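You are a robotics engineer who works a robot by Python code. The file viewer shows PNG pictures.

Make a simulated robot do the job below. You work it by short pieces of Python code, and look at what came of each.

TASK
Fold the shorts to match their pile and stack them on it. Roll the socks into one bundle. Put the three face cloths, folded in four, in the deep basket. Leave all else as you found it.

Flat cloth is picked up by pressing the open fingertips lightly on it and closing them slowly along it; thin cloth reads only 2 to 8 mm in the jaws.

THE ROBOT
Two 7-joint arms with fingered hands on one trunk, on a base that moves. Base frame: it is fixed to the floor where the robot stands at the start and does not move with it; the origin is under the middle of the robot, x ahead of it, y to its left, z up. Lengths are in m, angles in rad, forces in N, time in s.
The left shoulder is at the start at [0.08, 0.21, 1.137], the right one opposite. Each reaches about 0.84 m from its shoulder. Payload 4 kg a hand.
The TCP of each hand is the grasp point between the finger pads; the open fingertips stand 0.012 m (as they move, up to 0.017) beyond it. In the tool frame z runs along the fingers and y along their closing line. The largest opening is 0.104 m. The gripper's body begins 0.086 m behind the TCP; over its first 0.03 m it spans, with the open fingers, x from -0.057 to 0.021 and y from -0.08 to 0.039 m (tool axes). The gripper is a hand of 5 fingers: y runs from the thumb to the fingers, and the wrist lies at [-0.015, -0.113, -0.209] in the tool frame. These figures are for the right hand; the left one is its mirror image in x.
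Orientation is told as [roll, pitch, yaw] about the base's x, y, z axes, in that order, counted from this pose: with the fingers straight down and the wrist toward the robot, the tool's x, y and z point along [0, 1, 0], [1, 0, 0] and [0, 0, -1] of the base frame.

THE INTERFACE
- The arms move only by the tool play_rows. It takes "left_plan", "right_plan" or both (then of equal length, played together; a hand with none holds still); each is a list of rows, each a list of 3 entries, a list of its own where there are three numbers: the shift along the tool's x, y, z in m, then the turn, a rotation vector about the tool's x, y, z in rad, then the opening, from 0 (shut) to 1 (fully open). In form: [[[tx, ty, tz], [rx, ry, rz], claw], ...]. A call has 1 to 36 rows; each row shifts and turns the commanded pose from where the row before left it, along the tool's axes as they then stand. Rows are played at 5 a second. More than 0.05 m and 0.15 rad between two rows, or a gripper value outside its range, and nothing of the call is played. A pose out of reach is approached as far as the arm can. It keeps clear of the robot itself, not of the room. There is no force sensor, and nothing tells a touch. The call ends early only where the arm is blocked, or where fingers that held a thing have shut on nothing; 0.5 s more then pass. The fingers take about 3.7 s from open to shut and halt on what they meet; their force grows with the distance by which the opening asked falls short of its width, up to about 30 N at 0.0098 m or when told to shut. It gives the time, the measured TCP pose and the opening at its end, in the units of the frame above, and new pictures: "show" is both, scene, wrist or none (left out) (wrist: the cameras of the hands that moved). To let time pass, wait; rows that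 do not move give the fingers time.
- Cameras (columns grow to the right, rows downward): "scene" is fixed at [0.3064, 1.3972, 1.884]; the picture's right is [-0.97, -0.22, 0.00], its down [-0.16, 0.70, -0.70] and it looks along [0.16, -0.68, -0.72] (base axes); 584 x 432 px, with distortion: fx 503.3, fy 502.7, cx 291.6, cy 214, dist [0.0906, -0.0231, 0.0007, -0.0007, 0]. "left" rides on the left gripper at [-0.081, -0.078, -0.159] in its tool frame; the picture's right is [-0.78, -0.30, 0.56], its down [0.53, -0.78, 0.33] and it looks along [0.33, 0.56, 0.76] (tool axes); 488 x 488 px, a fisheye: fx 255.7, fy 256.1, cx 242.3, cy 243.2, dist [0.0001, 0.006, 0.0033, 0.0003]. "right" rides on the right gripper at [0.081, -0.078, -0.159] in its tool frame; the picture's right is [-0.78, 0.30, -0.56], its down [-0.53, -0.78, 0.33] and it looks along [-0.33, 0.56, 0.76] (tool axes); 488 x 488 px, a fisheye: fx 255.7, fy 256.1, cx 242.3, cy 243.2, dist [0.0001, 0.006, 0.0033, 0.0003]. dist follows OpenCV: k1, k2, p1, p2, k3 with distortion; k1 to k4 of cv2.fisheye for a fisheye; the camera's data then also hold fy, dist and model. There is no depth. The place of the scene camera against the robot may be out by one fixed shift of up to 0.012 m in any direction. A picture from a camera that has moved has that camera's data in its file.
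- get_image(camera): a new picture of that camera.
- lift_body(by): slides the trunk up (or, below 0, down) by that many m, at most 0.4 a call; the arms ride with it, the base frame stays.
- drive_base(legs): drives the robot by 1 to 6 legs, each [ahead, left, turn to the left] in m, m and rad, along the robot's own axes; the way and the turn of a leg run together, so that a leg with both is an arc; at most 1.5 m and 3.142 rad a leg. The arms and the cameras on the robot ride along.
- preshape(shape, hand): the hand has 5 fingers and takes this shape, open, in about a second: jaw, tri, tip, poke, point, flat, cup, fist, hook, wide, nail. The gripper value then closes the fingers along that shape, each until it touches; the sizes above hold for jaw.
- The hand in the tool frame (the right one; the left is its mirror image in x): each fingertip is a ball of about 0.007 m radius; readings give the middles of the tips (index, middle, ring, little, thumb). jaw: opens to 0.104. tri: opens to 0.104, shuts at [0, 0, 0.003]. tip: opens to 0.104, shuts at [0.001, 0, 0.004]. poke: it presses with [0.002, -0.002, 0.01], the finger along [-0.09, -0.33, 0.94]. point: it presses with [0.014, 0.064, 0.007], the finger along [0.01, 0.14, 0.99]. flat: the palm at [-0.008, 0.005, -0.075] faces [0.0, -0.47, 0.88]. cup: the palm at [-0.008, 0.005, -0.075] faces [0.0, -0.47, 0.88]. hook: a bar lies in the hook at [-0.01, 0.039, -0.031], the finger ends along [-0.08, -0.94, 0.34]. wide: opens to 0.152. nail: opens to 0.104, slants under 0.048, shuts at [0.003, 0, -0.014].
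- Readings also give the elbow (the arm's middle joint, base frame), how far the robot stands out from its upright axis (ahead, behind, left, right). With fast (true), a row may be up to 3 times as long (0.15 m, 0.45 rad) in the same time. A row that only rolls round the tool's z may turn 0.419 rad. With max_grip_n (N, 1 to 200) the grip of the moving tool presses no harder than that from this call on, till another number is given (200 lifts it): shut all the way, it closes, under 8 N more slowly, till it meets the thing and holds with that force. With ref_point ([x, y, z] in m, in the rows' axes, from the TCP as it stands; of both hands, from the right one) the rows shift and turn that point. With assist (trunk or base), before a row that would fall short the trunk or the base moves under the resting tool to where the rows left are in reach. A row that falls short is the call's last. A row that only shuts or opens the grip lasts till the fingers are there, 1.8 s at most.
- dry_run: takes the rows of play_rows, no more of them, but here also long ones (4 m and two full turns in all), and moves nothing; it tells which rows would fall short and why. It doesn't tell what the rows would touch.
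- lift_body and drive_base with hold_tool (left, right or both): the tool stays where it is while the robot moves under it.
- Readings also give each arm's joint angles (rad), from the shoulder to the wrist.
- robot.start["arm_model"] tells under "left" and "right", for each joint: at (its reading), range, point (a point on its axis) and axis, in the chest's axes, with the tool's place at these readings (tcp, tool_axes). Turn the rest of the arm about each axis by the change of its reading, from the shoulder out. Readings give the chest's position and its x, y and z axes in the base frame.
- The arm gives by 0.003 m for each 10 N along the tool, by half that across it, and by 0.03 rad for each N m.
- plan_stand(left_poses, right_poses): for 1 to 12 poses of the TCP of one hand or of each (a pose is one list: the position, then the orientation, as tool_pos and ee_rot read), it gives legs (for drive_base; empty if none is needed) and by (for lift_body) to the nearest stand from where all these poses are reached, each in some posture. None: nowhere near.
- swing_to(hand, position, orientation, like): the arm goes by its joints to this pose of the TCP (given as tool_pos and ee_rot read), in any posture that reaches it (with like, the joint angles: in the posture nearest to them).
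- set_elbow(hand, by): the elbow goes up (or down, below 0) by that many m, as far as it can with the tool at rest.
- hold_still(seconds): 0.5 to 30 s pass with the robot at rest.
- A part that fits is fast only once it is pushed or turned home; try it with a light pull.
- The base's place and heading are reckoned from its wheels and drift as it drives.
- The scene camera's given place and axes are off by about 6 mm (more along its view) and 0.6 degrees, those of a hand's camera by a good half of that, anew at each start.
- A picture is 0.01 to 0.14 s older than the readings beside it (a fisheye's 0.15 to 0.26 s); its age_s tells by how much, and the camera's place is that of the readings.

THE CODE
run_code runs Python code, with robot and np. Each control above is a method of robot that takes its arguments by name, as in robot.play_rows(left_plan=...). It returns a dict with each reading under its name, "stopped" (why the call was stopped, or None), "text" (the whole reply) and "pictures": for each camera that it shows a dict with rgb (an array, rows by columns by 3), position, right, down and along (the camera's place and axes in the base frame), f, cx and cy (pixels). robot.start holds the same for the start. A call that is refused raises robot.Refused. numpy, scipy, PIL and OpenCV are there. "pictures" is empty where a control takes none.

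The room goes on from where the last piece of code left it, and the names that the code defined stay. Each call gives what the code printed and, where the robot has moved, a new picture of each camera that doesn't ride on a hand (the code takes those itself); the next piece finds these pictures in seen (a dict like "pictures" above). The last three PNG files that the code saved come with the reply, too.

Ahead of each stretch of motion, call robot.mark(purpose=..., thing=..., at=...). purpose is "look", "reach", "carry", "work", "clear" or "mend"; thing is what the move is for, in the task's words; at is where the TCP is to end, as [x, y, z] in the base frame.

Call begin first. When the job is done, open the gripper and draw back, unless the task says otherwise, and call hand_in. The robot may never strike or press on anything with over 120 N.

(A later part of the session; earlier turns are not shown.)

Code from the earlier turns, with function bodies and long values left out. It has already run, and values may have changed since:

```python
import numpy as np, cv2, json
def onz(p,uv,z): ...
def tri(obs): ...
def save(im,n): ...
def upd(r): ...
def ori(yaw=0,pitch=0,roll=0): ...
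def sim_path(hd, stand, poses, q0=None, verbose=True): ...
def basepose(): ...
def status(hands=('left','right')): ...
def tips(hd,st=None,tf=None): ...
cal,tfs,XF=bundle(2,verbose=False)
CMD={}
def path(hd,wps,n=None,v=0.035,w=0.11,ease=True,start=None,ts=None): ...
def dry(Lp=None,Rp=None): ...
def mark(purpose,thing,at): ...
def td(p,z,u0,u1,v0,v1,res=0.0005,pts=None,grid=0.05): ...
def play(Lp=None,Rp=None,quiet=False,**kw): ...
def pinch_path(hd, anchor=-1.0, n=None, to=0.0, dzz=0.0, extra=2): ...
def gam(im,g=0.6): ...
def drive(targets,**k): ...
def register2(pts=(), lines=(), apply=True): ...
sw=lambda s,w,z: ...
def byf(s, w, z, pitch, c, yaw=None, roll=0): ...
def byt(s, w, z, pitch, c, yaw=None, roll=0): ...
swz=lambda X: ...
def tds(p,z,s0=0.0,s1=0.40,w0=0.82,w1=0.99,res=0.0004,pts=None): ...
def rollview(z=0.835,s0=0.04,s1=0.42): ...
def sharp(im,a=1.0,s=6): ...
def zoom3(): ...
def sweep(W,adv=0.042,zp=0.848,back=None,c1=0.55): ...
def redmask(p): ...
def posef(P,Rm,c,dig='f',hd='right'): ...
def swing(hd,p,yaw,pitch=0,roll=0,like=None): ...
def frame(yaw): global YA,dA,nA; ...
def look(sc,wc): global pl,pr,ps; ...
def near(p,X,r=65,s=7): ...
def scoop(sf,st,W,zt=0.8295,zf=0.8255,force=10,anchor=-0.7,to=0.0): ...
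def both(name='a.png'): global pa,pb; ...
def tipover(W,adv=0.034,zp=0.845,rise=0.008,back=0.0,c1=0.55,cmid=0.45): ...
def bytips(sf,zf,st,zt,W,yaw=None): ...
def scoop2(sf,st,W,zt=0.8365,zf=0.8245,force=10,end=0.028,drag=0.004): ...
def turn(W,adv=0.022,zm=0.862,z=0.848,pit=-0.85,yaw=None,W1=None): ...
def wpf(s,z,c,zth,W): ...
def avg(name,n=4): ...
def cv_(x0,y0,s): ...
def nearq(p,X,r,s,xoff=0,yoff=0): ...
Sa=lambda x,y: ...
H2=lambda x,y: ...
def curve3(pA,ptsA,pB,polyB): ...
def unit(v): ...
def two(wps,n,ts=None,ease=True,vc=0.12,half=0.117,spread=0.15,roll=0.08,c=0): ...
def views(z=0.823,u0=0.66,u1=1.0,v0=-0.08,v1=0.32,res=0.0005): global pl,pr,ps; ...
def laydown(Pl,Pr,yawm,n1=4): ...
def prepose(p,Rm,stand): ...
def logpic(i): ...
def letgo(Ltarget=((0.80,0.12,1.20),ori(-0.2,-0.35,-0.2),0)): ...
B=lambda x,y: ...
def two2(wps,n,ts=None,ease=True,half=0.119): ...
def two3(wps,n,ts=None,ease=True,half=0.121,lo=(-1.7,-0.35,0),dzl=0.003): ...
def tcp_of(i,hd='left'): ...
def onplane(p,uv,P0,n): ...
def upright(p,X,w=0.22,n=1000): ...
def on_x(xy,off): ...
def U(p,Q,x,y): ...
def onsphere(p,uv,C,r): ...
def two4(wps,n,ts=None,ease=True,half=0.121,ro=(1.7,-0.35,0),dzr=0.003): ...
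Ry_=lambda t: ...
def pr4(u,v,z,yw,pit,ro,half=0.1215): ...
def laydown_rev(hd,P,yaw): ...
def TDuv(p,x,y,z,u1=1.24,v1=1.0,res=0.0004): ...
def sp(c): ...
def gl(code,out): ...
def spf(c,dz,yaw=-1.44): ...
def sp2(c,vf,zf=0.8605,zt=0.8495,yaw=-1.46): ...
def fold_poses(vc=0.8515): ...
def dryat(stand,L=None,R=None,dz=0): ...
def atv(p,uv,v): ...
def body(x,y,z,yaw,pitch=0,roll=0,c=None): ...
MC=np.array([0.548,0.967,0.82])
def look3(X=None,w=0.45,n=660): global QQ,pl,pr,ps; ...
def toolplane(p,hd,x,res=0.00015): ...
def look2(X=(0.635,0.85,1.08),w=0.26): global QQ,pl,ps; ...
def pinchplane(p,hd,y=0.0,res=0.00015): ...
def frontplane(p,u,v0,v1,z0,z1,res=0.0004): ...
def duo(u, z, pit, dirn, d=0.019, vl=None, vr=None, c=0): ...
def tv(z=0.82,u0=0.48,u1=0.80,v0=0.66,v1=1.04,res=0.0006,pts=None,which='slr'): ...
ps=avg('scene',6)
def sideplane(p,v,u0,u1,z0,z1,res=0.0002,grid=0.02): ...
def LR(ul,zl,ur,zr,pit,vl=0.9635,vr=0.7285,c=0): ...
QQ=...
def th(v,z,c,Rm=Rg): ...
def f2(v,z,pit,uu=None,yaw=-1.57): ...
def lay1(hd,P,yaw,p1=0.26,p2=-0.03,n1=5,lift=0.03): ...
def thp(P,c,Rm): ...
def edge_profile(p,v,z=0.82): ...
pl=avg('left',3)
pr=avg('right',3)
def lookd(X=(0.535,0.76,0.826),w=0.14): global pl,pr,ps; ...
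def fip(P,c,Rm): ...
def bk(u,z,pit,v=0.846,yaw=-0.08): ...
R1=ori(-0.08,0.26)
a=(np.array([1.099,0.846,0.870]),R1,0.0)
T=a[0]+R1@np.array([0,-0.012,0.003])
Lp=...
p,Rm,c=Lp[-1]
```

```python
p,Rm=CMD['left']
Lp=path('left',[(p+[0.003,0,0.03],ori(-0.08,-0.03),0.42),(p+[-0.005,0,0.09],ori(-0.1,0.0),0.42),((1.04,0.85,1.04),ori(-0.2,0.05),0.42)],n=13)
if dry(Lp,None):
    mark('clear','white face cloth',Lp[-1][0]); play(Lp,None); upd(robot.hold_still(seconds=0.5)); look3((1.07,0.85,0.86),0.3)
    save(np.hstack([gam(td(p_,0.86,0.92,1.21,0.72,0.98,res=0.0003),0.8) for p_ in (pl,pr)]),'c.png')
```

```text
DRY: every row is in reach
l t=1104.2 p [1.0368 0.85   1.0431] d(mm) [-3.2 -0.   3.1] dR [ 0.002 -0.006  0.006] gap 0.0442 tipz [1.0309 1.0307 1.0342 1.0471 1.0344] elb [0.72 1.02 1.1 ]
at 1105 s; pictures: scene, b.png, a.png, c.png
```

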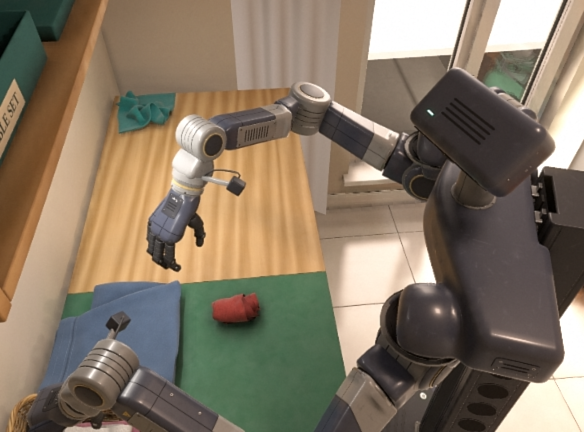

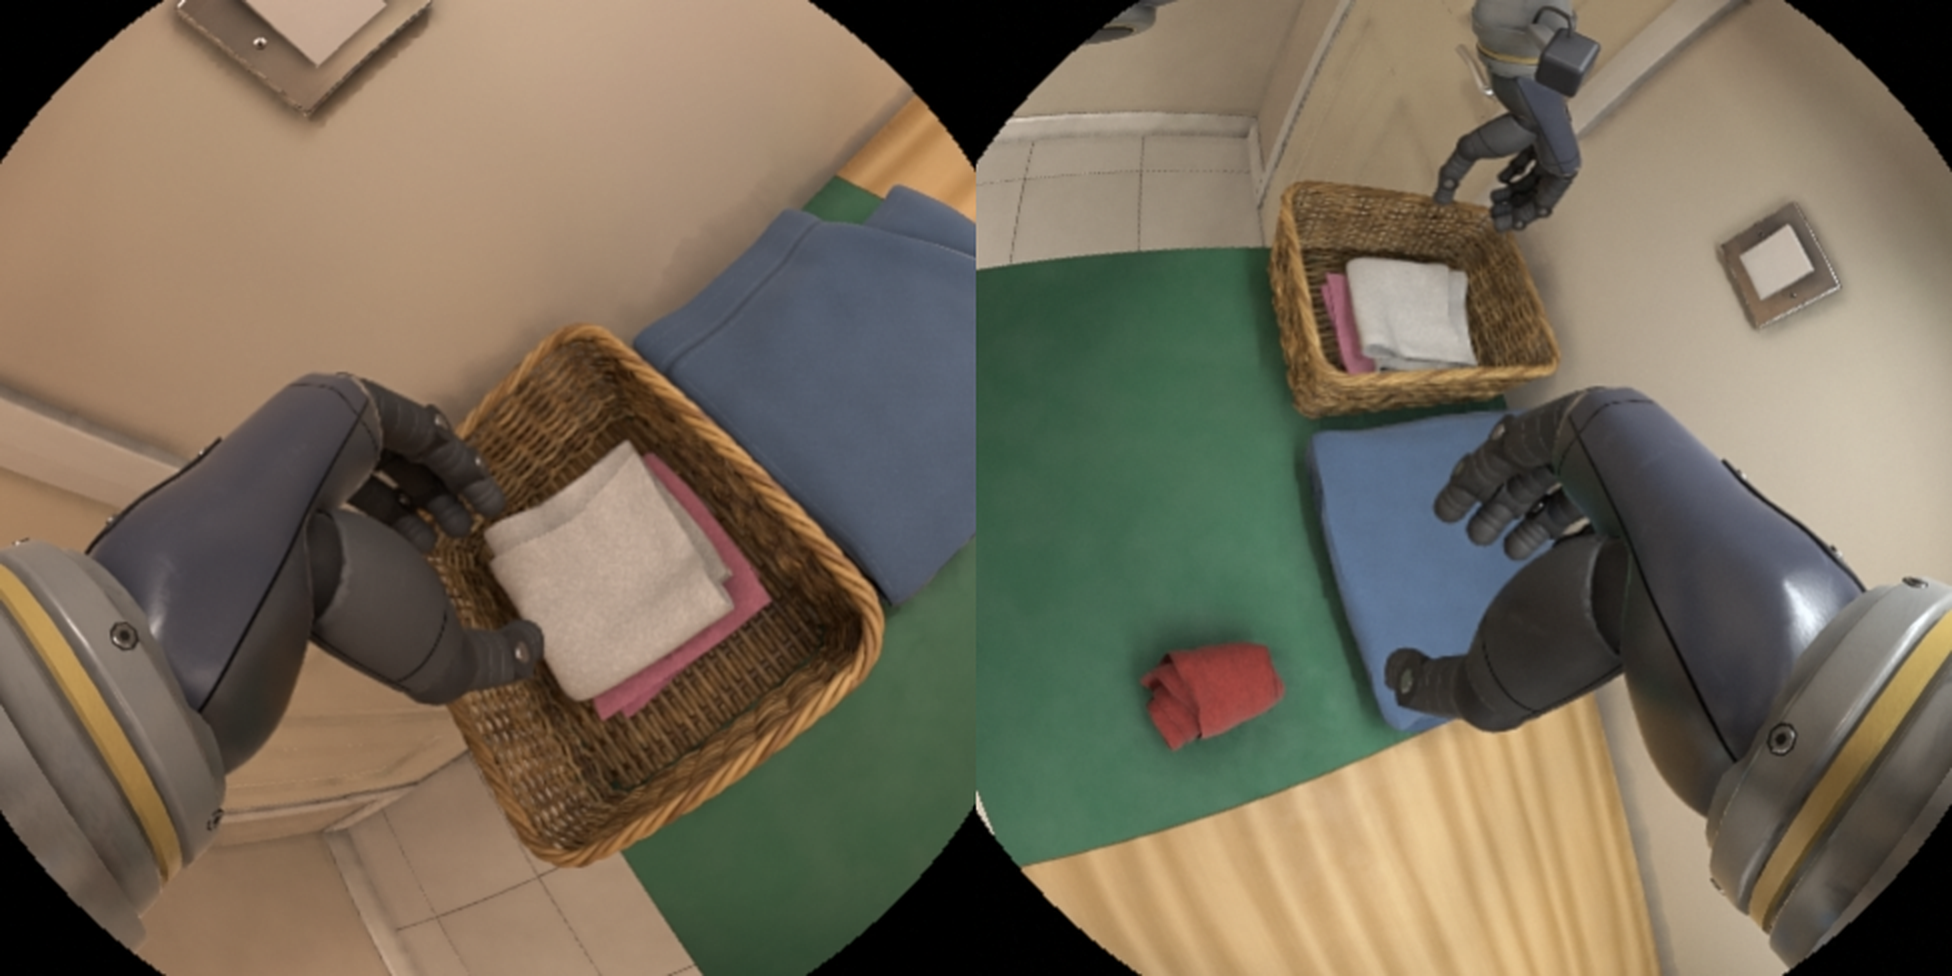

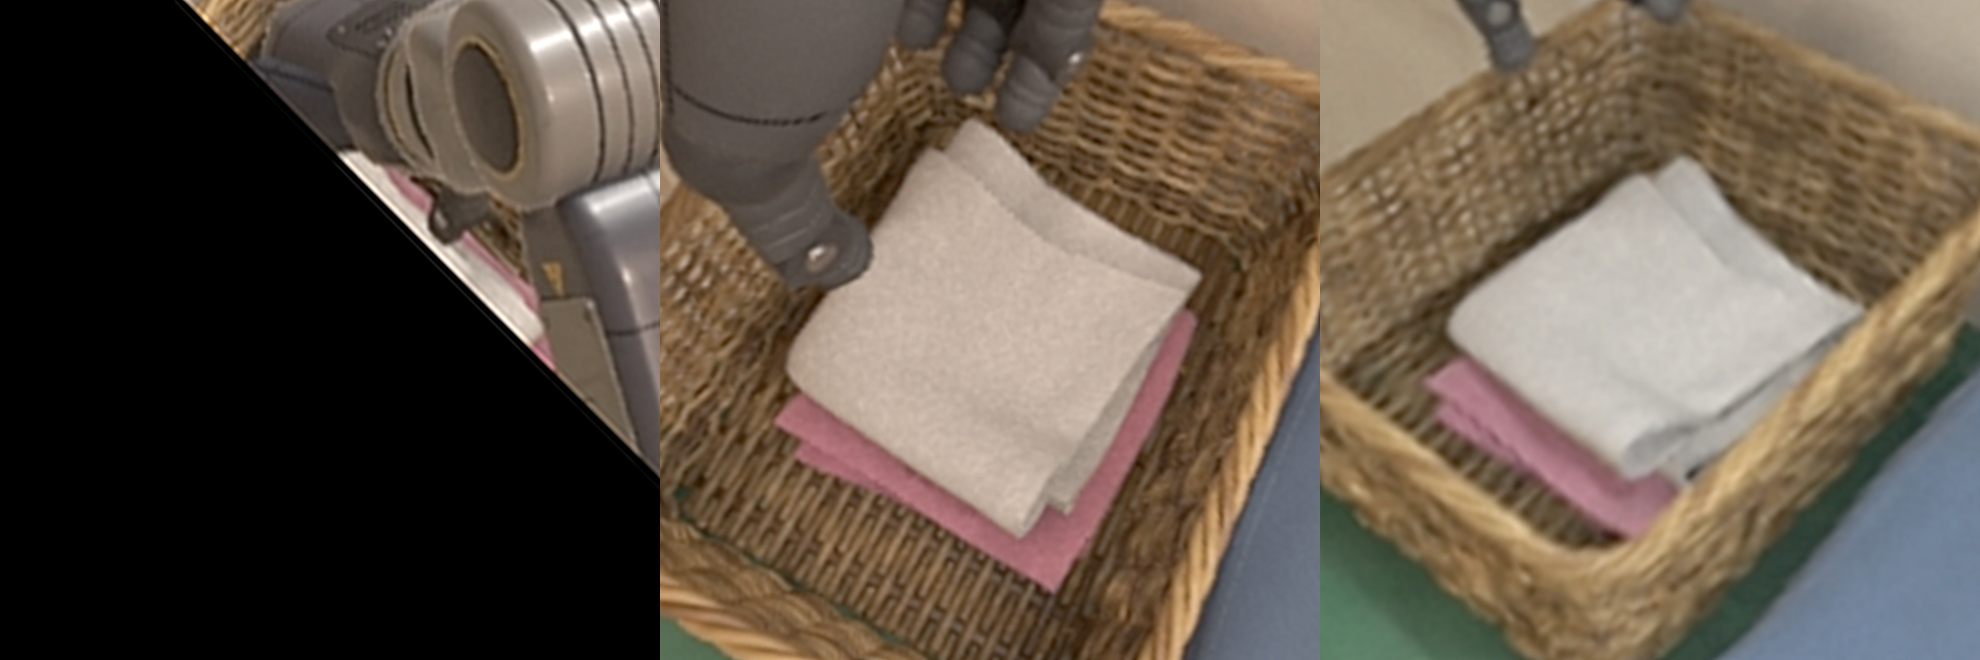

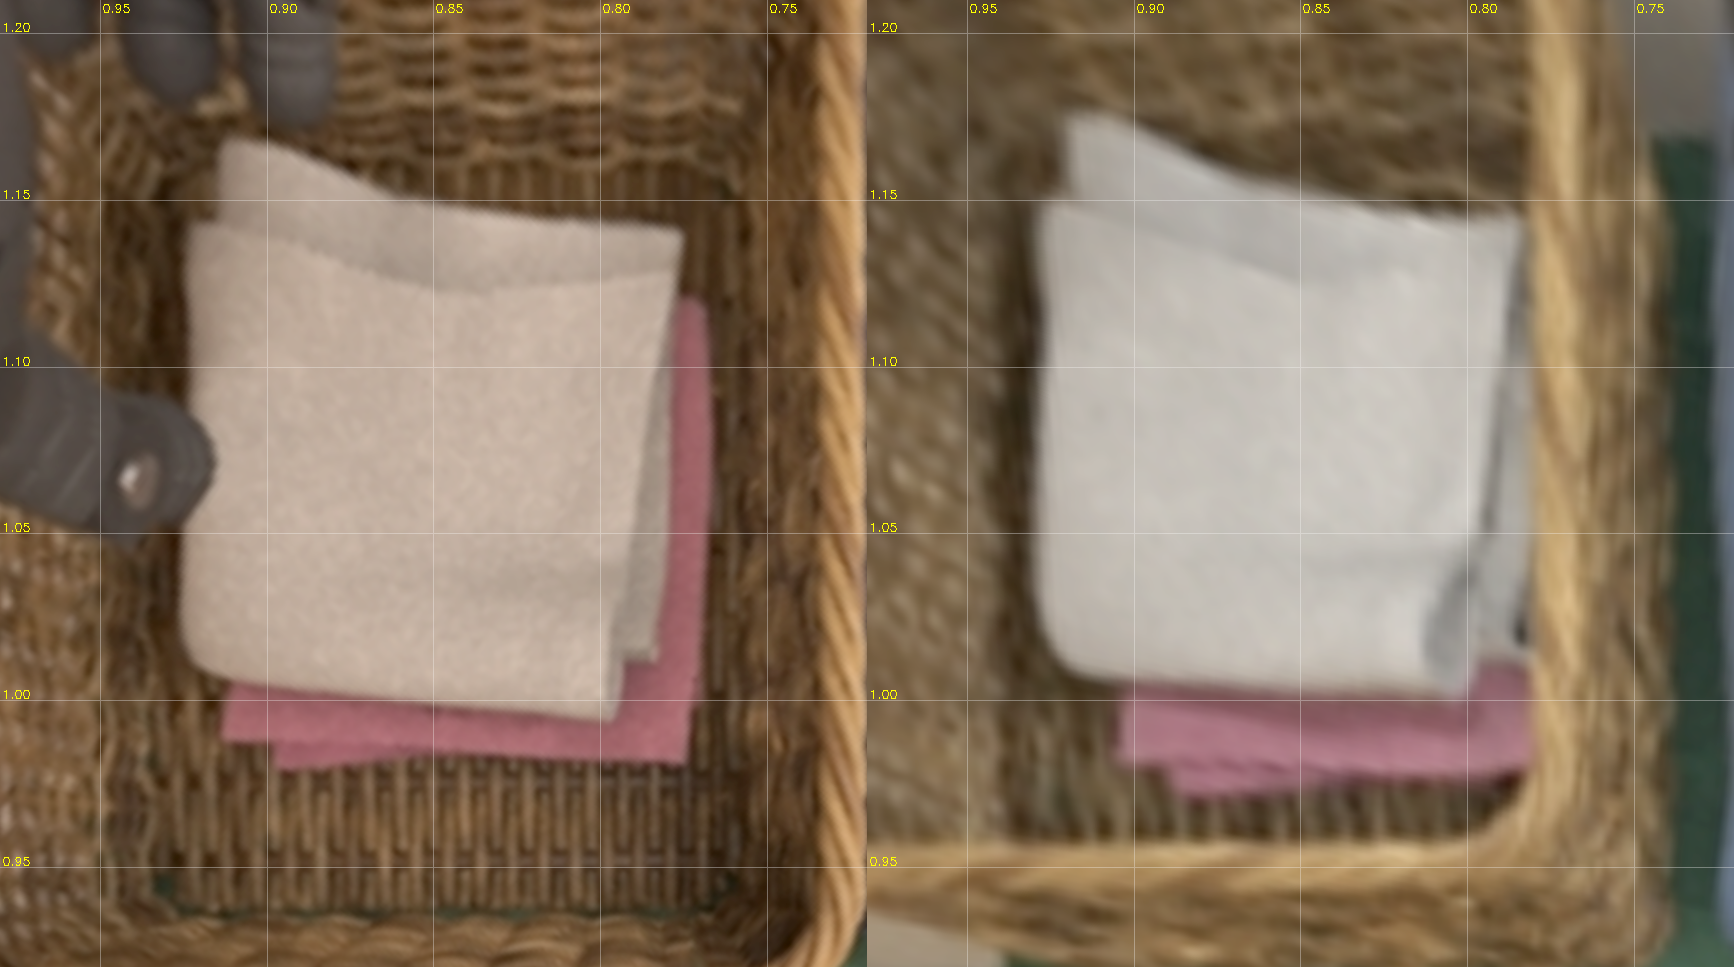

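```python
THING='green face cloth'
mark('reach',THING,(0.87,0.16,1.12))
drive([(0.31,0.40,-0.17),(0.338,0.08,0.0)]); status()
look3(); save(near(ps,(1.09,-0.36,0.84),45,11),'a.png')
```

```text
t 1109.0 stopped None base [ 0.3371  0.0877 -0.0014  1.1852]
  left [0.9346 0.4811 1.0429] rpy [0.003 0.045 0.146] gap 0.0442 elbow [0.58 0.54 1.1 ] q [ 0.93  1.32 -0.91  1.3   0.92 -1.52  0.26]
  right [0.8629 0.1653 1.1236] rpy [0.003 0.092 1.148] gap 0.0508 elbow [ 0.7  -0.18  1.26] q [ 0.14  1.83 -1.35  1.12  1.78 -1.32 -0.12]
at 1109 s; pictures: scene, b.png, a.png
```

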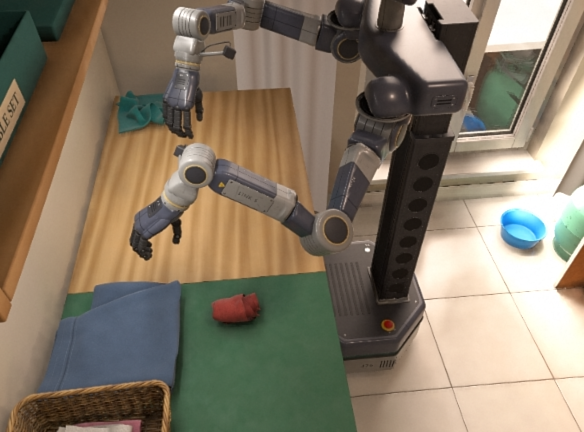

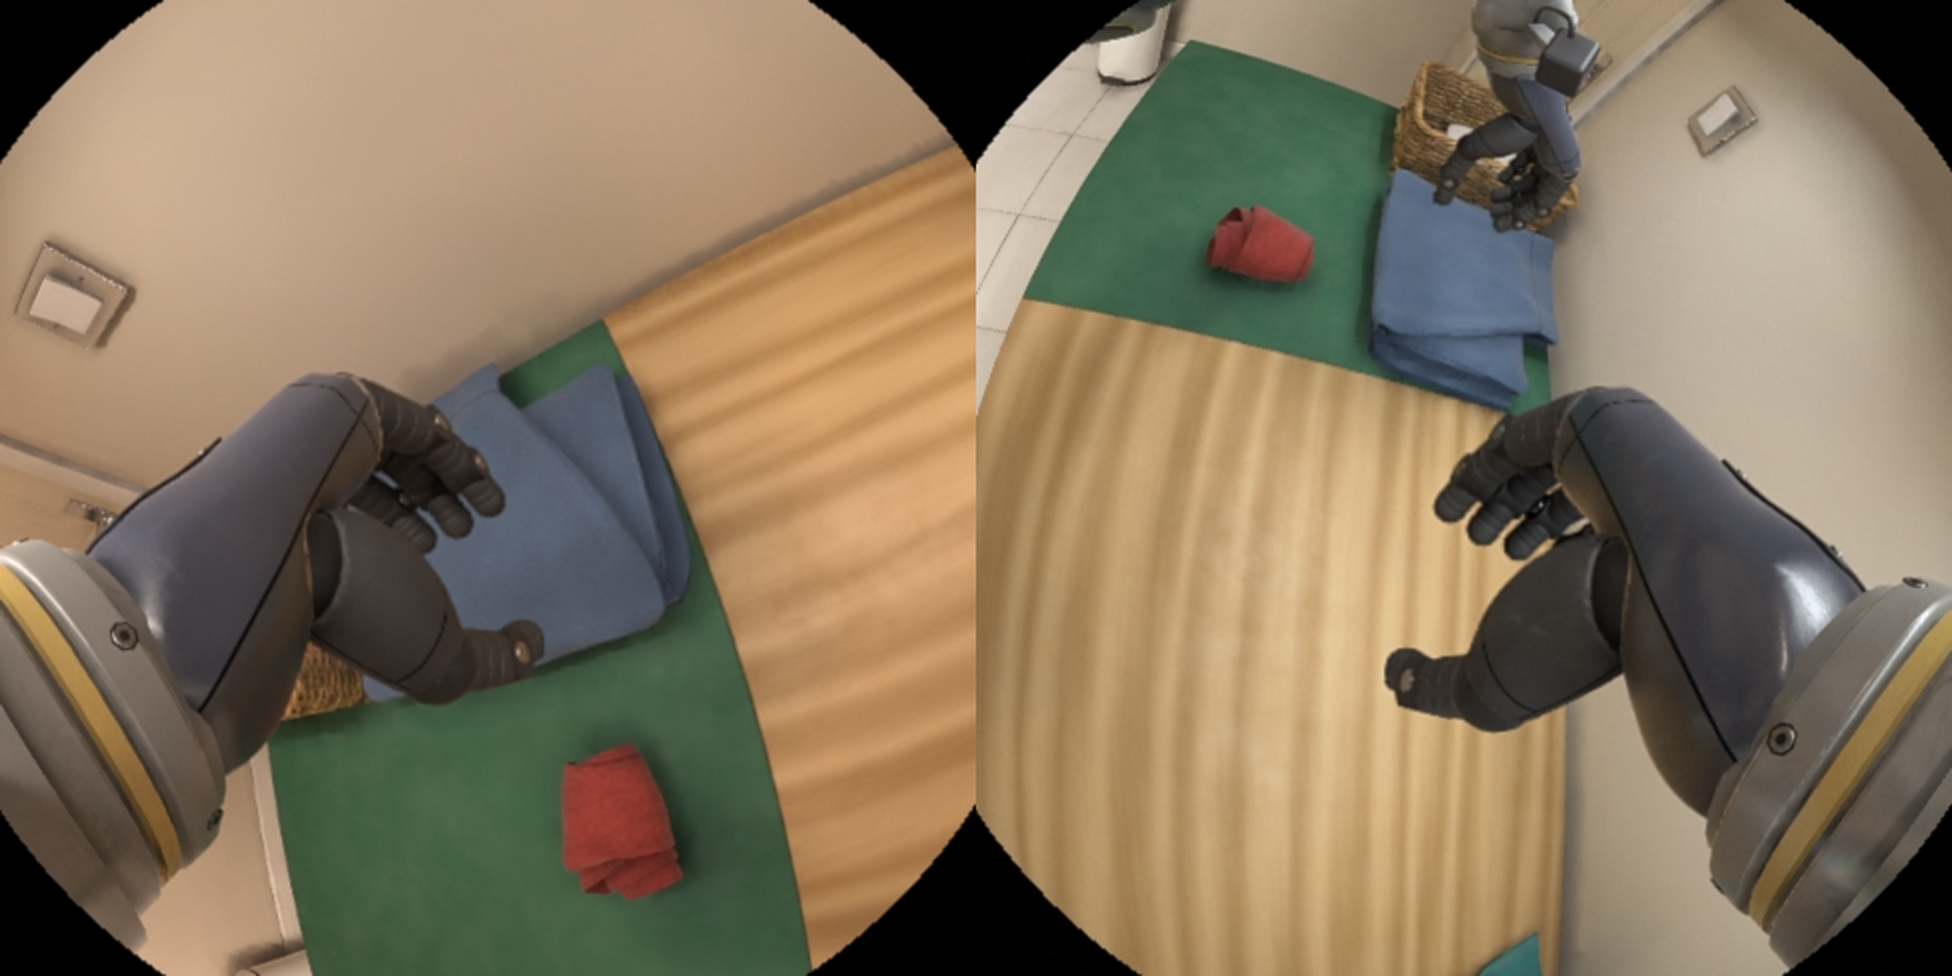

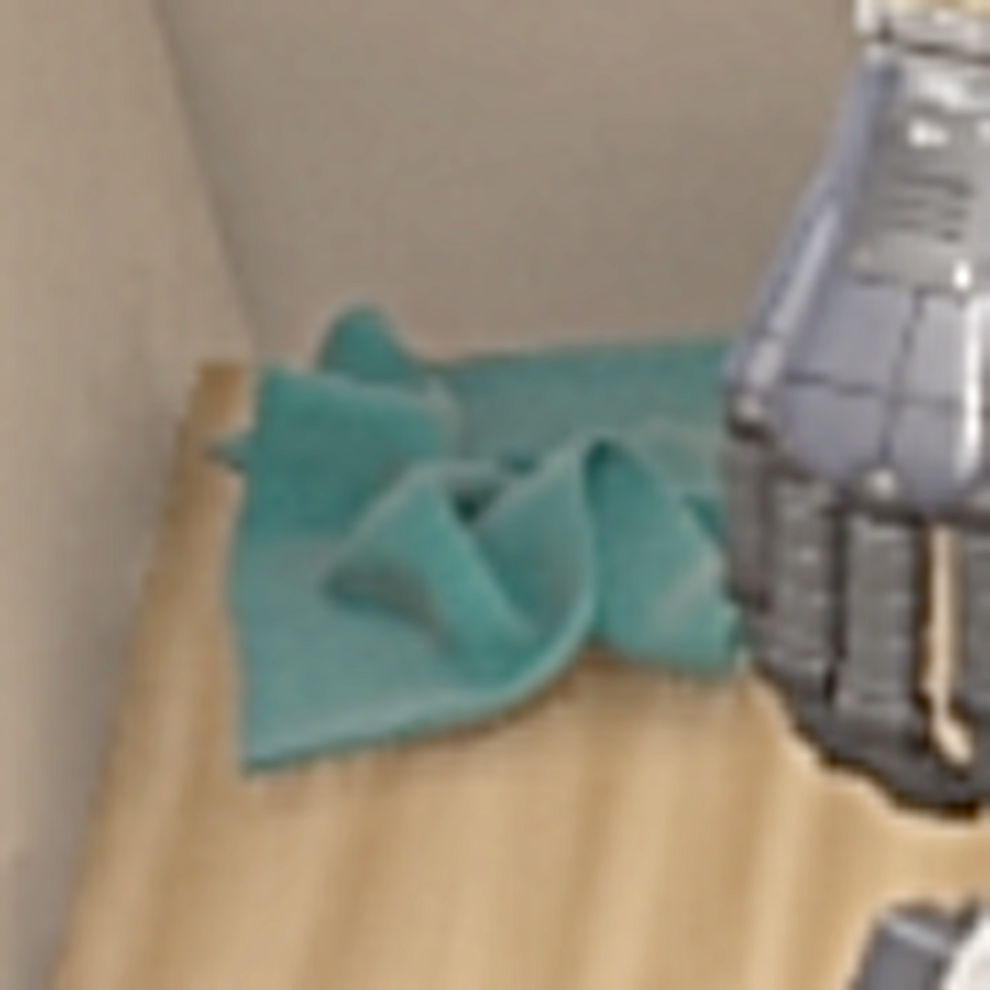

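```python
register2(pts=[(pr,H2(1191-976,40),MC),(pr,H2(1024-976,298),XF['matn']),(pr,H2(1535-976,933),XF['gc']),(pl,H2(604,319),XF['matf'])],lines=[(pl,H2(810,965),1,0.417,0.82),(pl,H2(735,640),1,0.417,0.82),(pr,H2(1400-976,381),1,0.417,0.82)])
status(); ps0=ps
Rp=path('right',[((0.93,-0.05,1.08),ori(0.55,-0.15),0.5),((1.02,-0.245,0.975),ori(0.0,-0.35),0.5)],n=18)
Lp=path('left',[((0.83,0.24,1.06),ori(-0.2,0.0,-1.2),0.35)],n=18)
if dry(Lp,Rp):
    mark('reach',THING,Rp[-1][0]); play(Lp,Rp); upd(robot.hold_still(seconds=0.5))
    look3((1.08,-0.34,0.85),0.32)
```

```text
reg [-0.0039  0.0139 -0.0061] res [-0.1 -0.6 -0.4 -0.5  0.4 -1.1  0.2 -0.2 -0.4 -0.2  2.3]
t 1109.0 stopped None base [0.3358 0.0753 0.0048 1.1852]
  left [0.9309 0.4724 1.0429] rpy [0.003 0.045 0.152] gap 0.0442 elbow [0.57 0.53 1.1 ] q [ 0.93  1.32 -0.91  1.3   0.92 -1.52  0.26]
  right [0.8611 0.1562 1.1236] rpy [0.003 0.092 1.154] gap 0.0508 elbow [ 0.7  -0.19  1.26] q [ 0.14  1.83 -1.35  1.12  1.78 -1.32 -0.12]
DRY: every row is in reach
l t=1113.7 p [0.8282 0.238  1.0606] d(mm) [-1.8 -2.   0.6] dR [ 0.007 -0.004  0.01 ] gap 0.038 tipz [1.0579 1.0422 1.0277 1.019  1.0525] elb [0.51 0.43 0.94]
r t=1113.7 p [ 1.0182 -0.2437  0.9755] d(mm) [-1.8  1.3  0.5] dR [ 0.005 -0.002  0.012] gap 0.0508 tipz [0.9761 0.9751 0.9792 0.9918 0.9536] elb [ 0.57 -0.39  1.14]
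at 1114 s; pictures: scene, b.png, a.png
```

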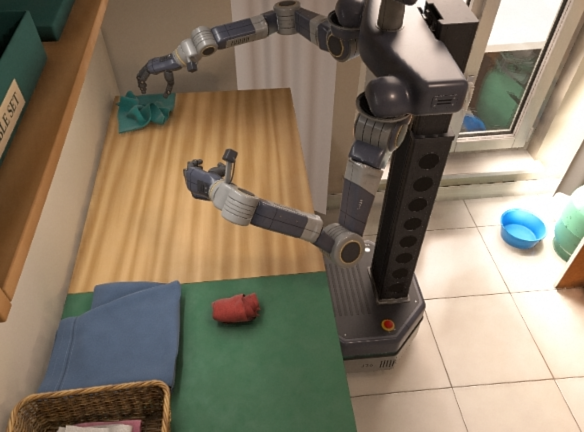

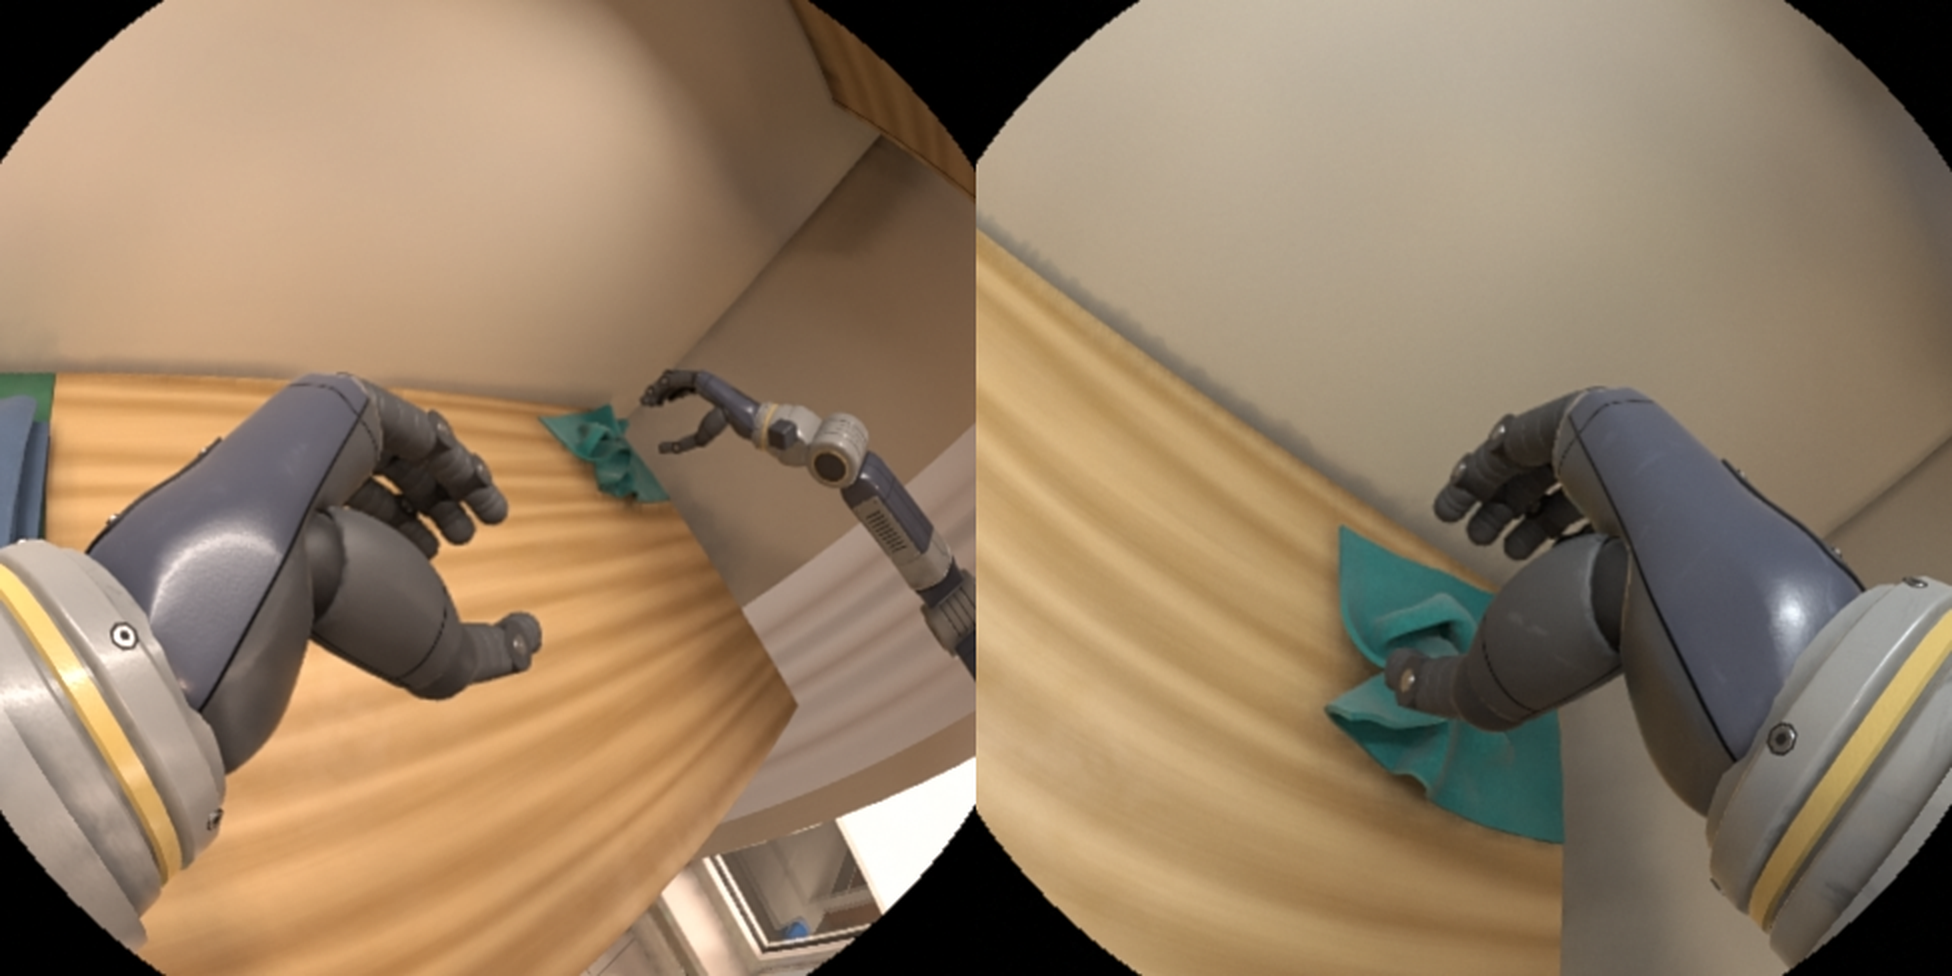

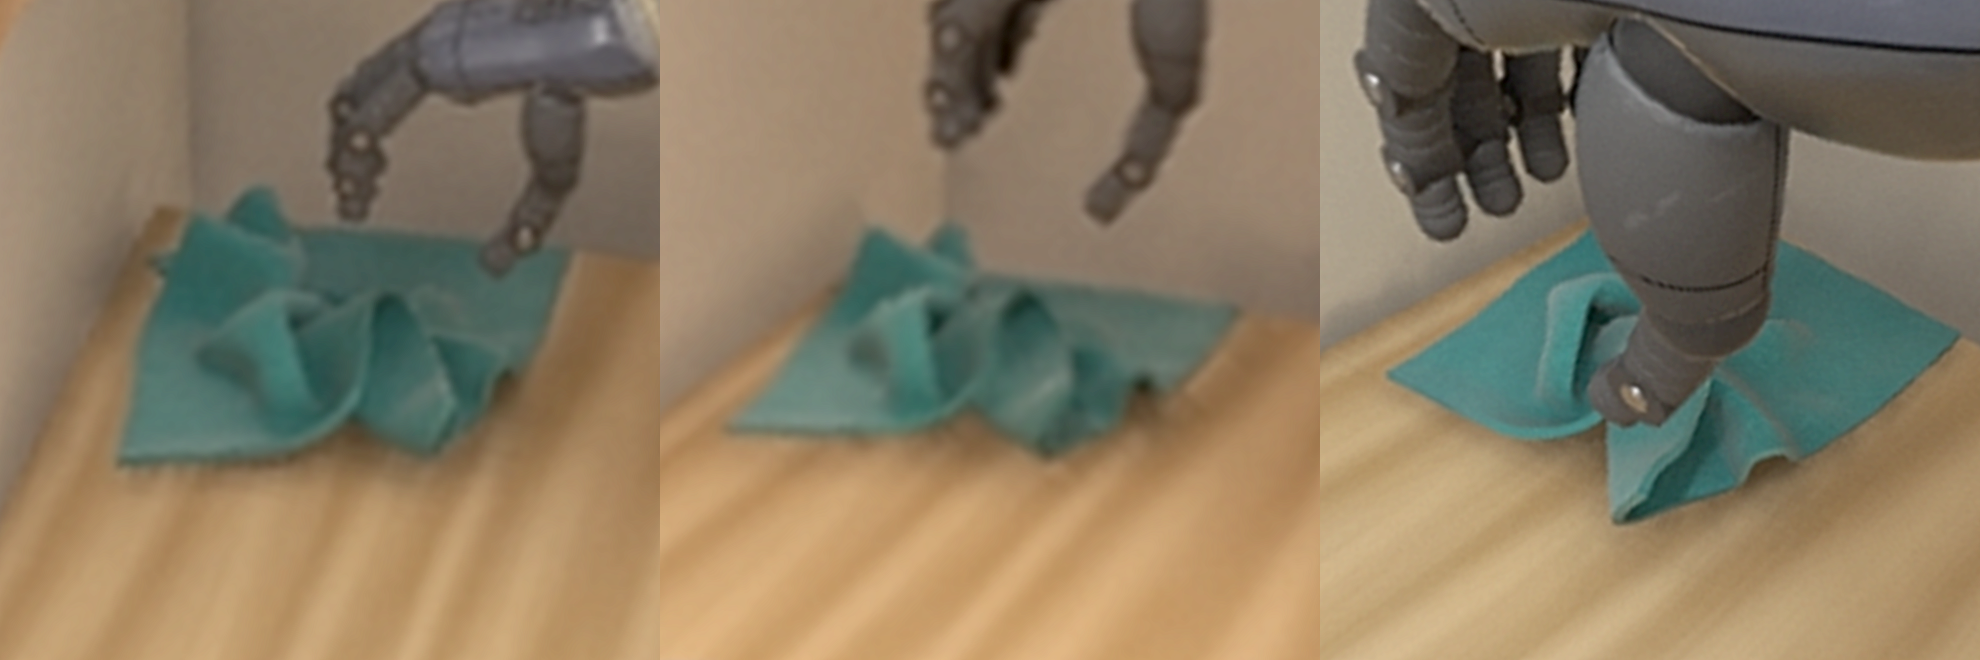

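```python
ps=avg('scene',5); pl=avg('left',5)
ims=[];QQ=[]
for p in (ps,pl):
    im,Q=upright(p,(1.07,-0.32,0.85),0.22,950); ims.append(sharp(gam(im,0.75),1.2,10)); QQ.append(Q)
save(np.hstack(ims),'a.png')
```

```text
at 1114 s; pictures: a.png
```

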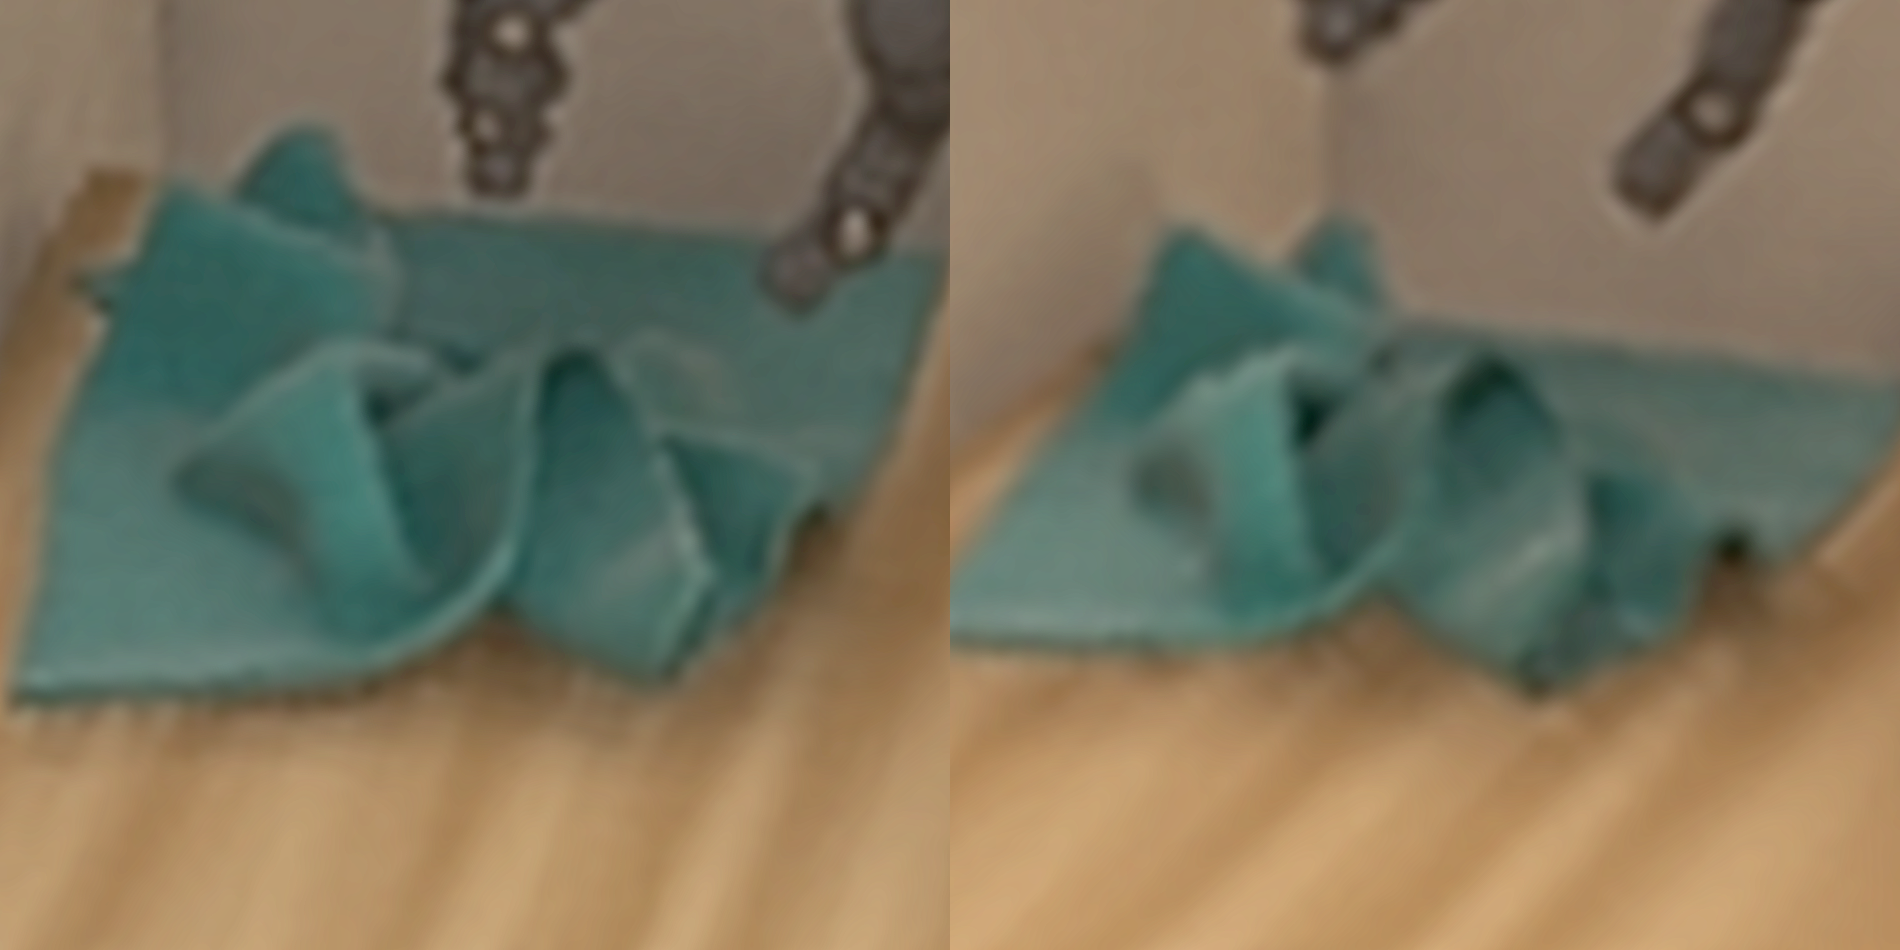

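```python
for nm,a,b in(('crest',(575,345),(540,355)),('pleat2',(345,345),(340,352)),('near corner',(660,685),(590,695)),('shoulder',(708,575),(630,535)),('valley',(410,590),(360,590)),('thumb',(797,275),(700,185))):
    print(nm,tri([(ps,U(ps,QQ[0],*a)),(pl,U(pl,QQ[1],*b))]))
print(tips('right').round(3))
curve3(pl,[U(pl,QQ[1],x,y) for x,y in[(470,360),(420,385),(380,425)]],ps,[U(ps,QQ[0],x,y) for x,y in[(560,335),(500,355),(440,390),(390,425)]])
```

```text
crest (array([ 1.0481, -0.3134,  0.8891]), [0.004, 0.004])
pleat2 (array([ 1.1032, -0.3227,  0.8767]), [0.003, 0.003])
near corner (array([ 1.0169, -0.2647,  0.8332]), [0.0029, 0.0029])
shoulder (array([ 1.0012, -0.2425,  0.8821]), [0.0008, 0.0008])
valley (array([ 1.0781, -0.2792,  0.8402]), [0.0033, 0.0033])
thumb (array([ 0.9847, -0.2393,  0.9621]), [0.0035, 0.0035])
[[ 1.051 -0.237  0.983]
 [ 1.05  -0.253  0.982]
 [ 1.05  -0.272  0.986]
 [ 1.048 -0.286  0.999]
 [ 0.987 -0.244  0.961]]
[ 1.0704 -0.3181  0.8795] 0.0 99
[ 1.0801 -0.3119  0.8741] 0.0 156
[ 1.0899 -0.314   0.8631] 0.0037 199
at 1114 s; pictures: none, as the robot has not moved
```

```python
Rp=path('right',[((1.044,-0.315,0.925),ori(0.1,-0.3),0.46),((1.047,-0.322,0.870),ori(0.1,-0.28),0.46)],n=12)
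sim_path('right',(*basepose()[:3],1.185),[(p,R_) for p,R_,c in Rp[3::4]])
if dry(None,Rp):
    mark('reach',THING,Rp[-1][0]); play(None,Rp); look3((1.05,-0.32,0.865),0.2)
```

```text
right [ 1.035 -0.289  0.956] err 0.000 0.00 q [ 0.96  1.41 -1.58  1.14  1.19 -0.54  0.28] elbow [ 0.57 -0.39  1.14]
right [ 1.045 -0.318  0.914] err 0.000 0.00 q [ 0.91  1.32 -1.52  0.92  1.46 -0.52 -0.15] elbow [ 0.58 -0.38  1.11]
right [ 1.047 -0.322  0.87 ] err 0.000 0.00 q [ 0.86  1.23 -1.48  0.81  1.48 -0.5  -0.28] elbow [ 0.59 -0.36  1.08]
DRY: every row is in reach
r t=1117.0 p [ 1.0461 -0.3183  0.8697] d(mm) [-0.9  3.7 -0.3] dR [0.013 0.002 0.011] gap 0.0482 tipz [0.8673 0.8667 0.8713 0.8832 0.8506] elb [ 0.58 -0.36  1.08]
at 1117 s; pictures: scene, b.png, a.png
```

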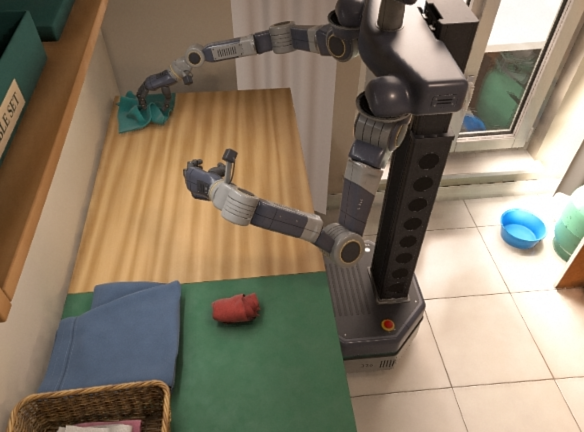

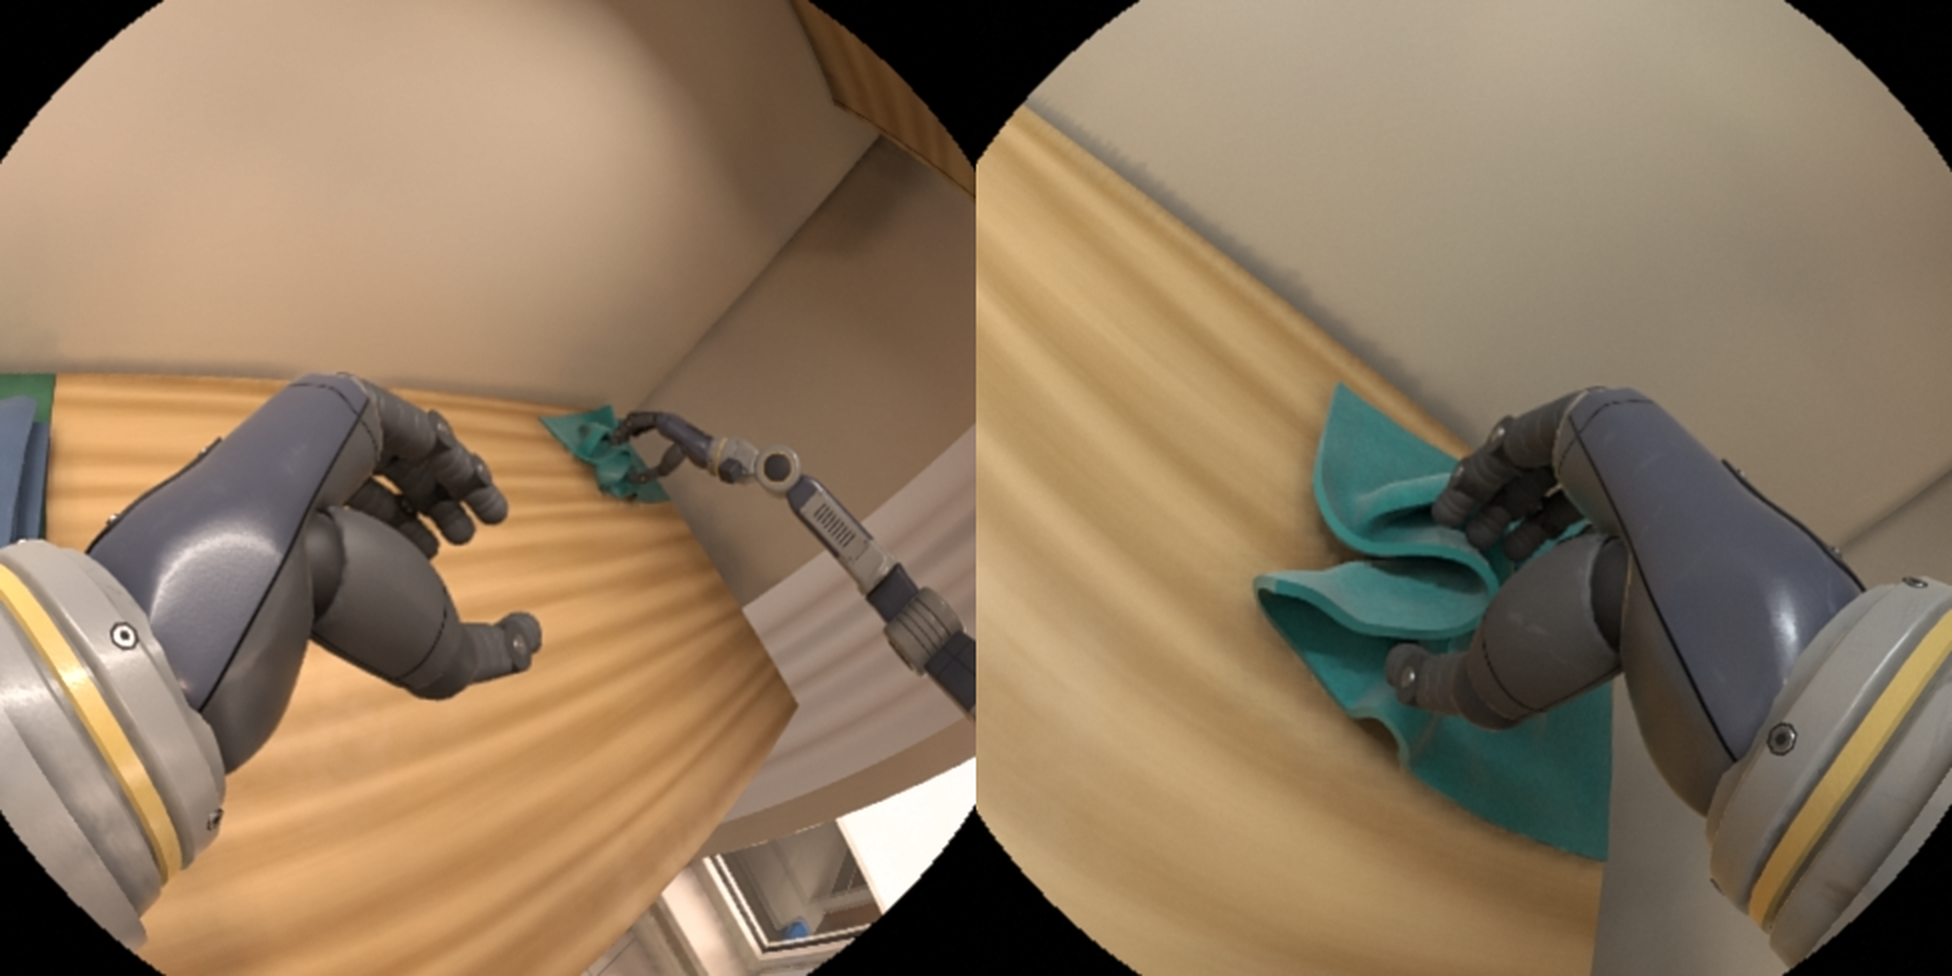

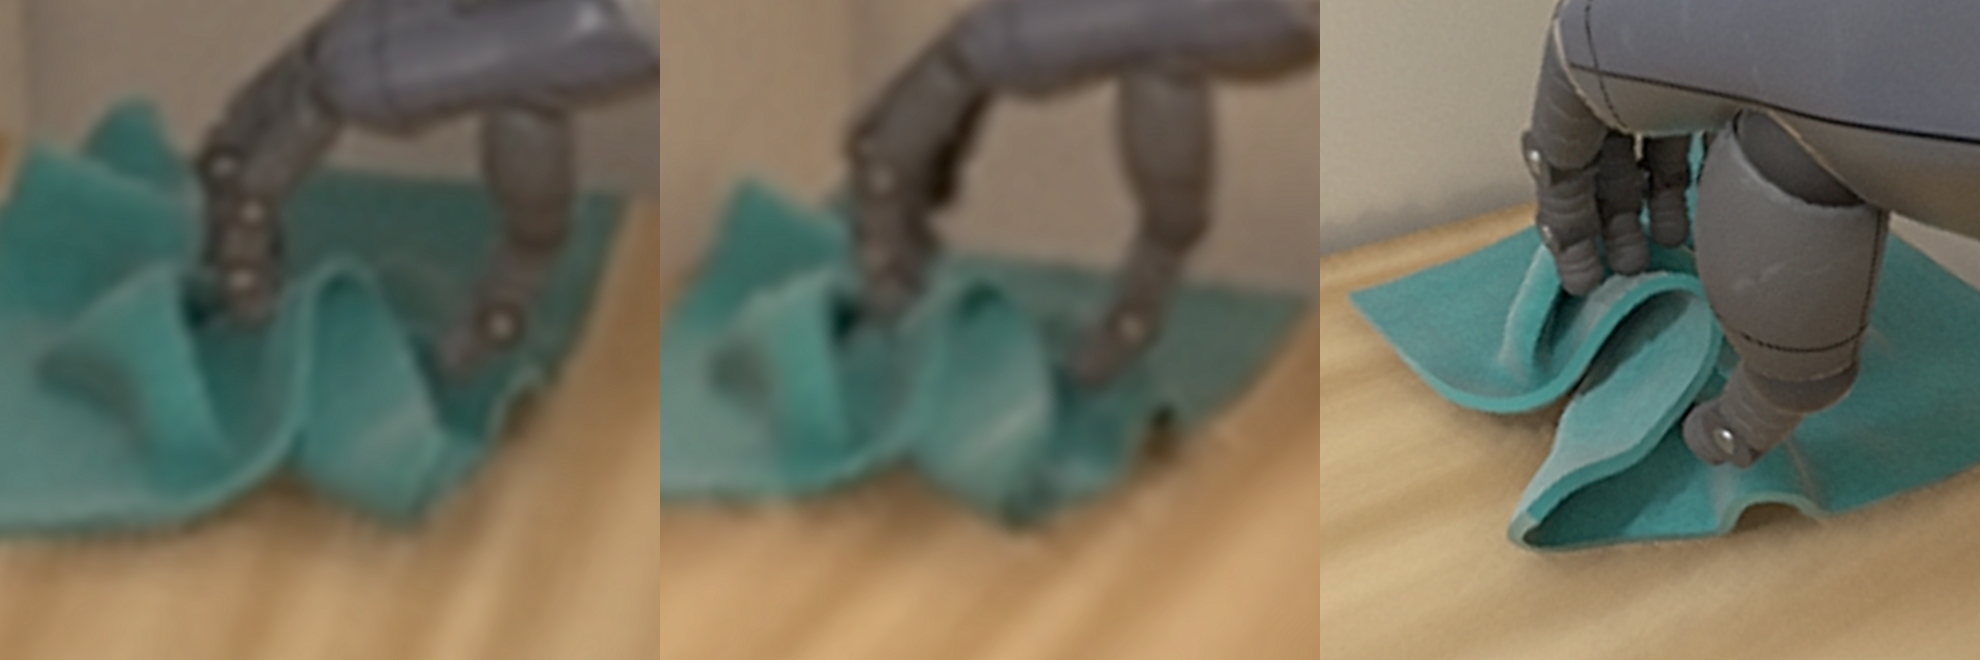

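```python
import inspect
print(status())
```

```text
t 1117.0 stopped None base [0.3358 0.0753 0.0048 1.1853]
  left [0.8285 0.2382 1.0608] rpy [-1.192 -0.003 -0.19 ] gap 0.038 elbow [0.51 0.43 0.94] q [ 0.9   0.68 -0.61  1.63  1.58 -1.46  0.44]
  right [ 1.0461 -0.3183  0.8697] rpy [ 0.014 -0.279  0.107] gap 0.0482 elbow [ 0.58 -0.36  1.08] q [ 0.88  1.23 -1.49  0.83  1.52 -0.5  -0.3 ]
None
at 1117 s; pictures: none, as the robot has not moved
```

```python
mark('reach',THING,(1.047,-0.322,0.868))
play(None,pinch_path('right',0.0,dzz=-0.002),max_grip_n=12)
look3((1.047,-0.33,0.87),0.45)
```

```text
r t=1120.7 p [ 1.0454 -0.3192  0.8678] d(mm) [-1.6  2.8 -0.2] dR [0.013 0.002 0.011] gap 0.004 tipz [0.8604 0.859  0.8622 0.874  0.8607] elb [ 0.58 -0.36  1.09]
at 1121 s; pictures: scene, b.png, a.png
```

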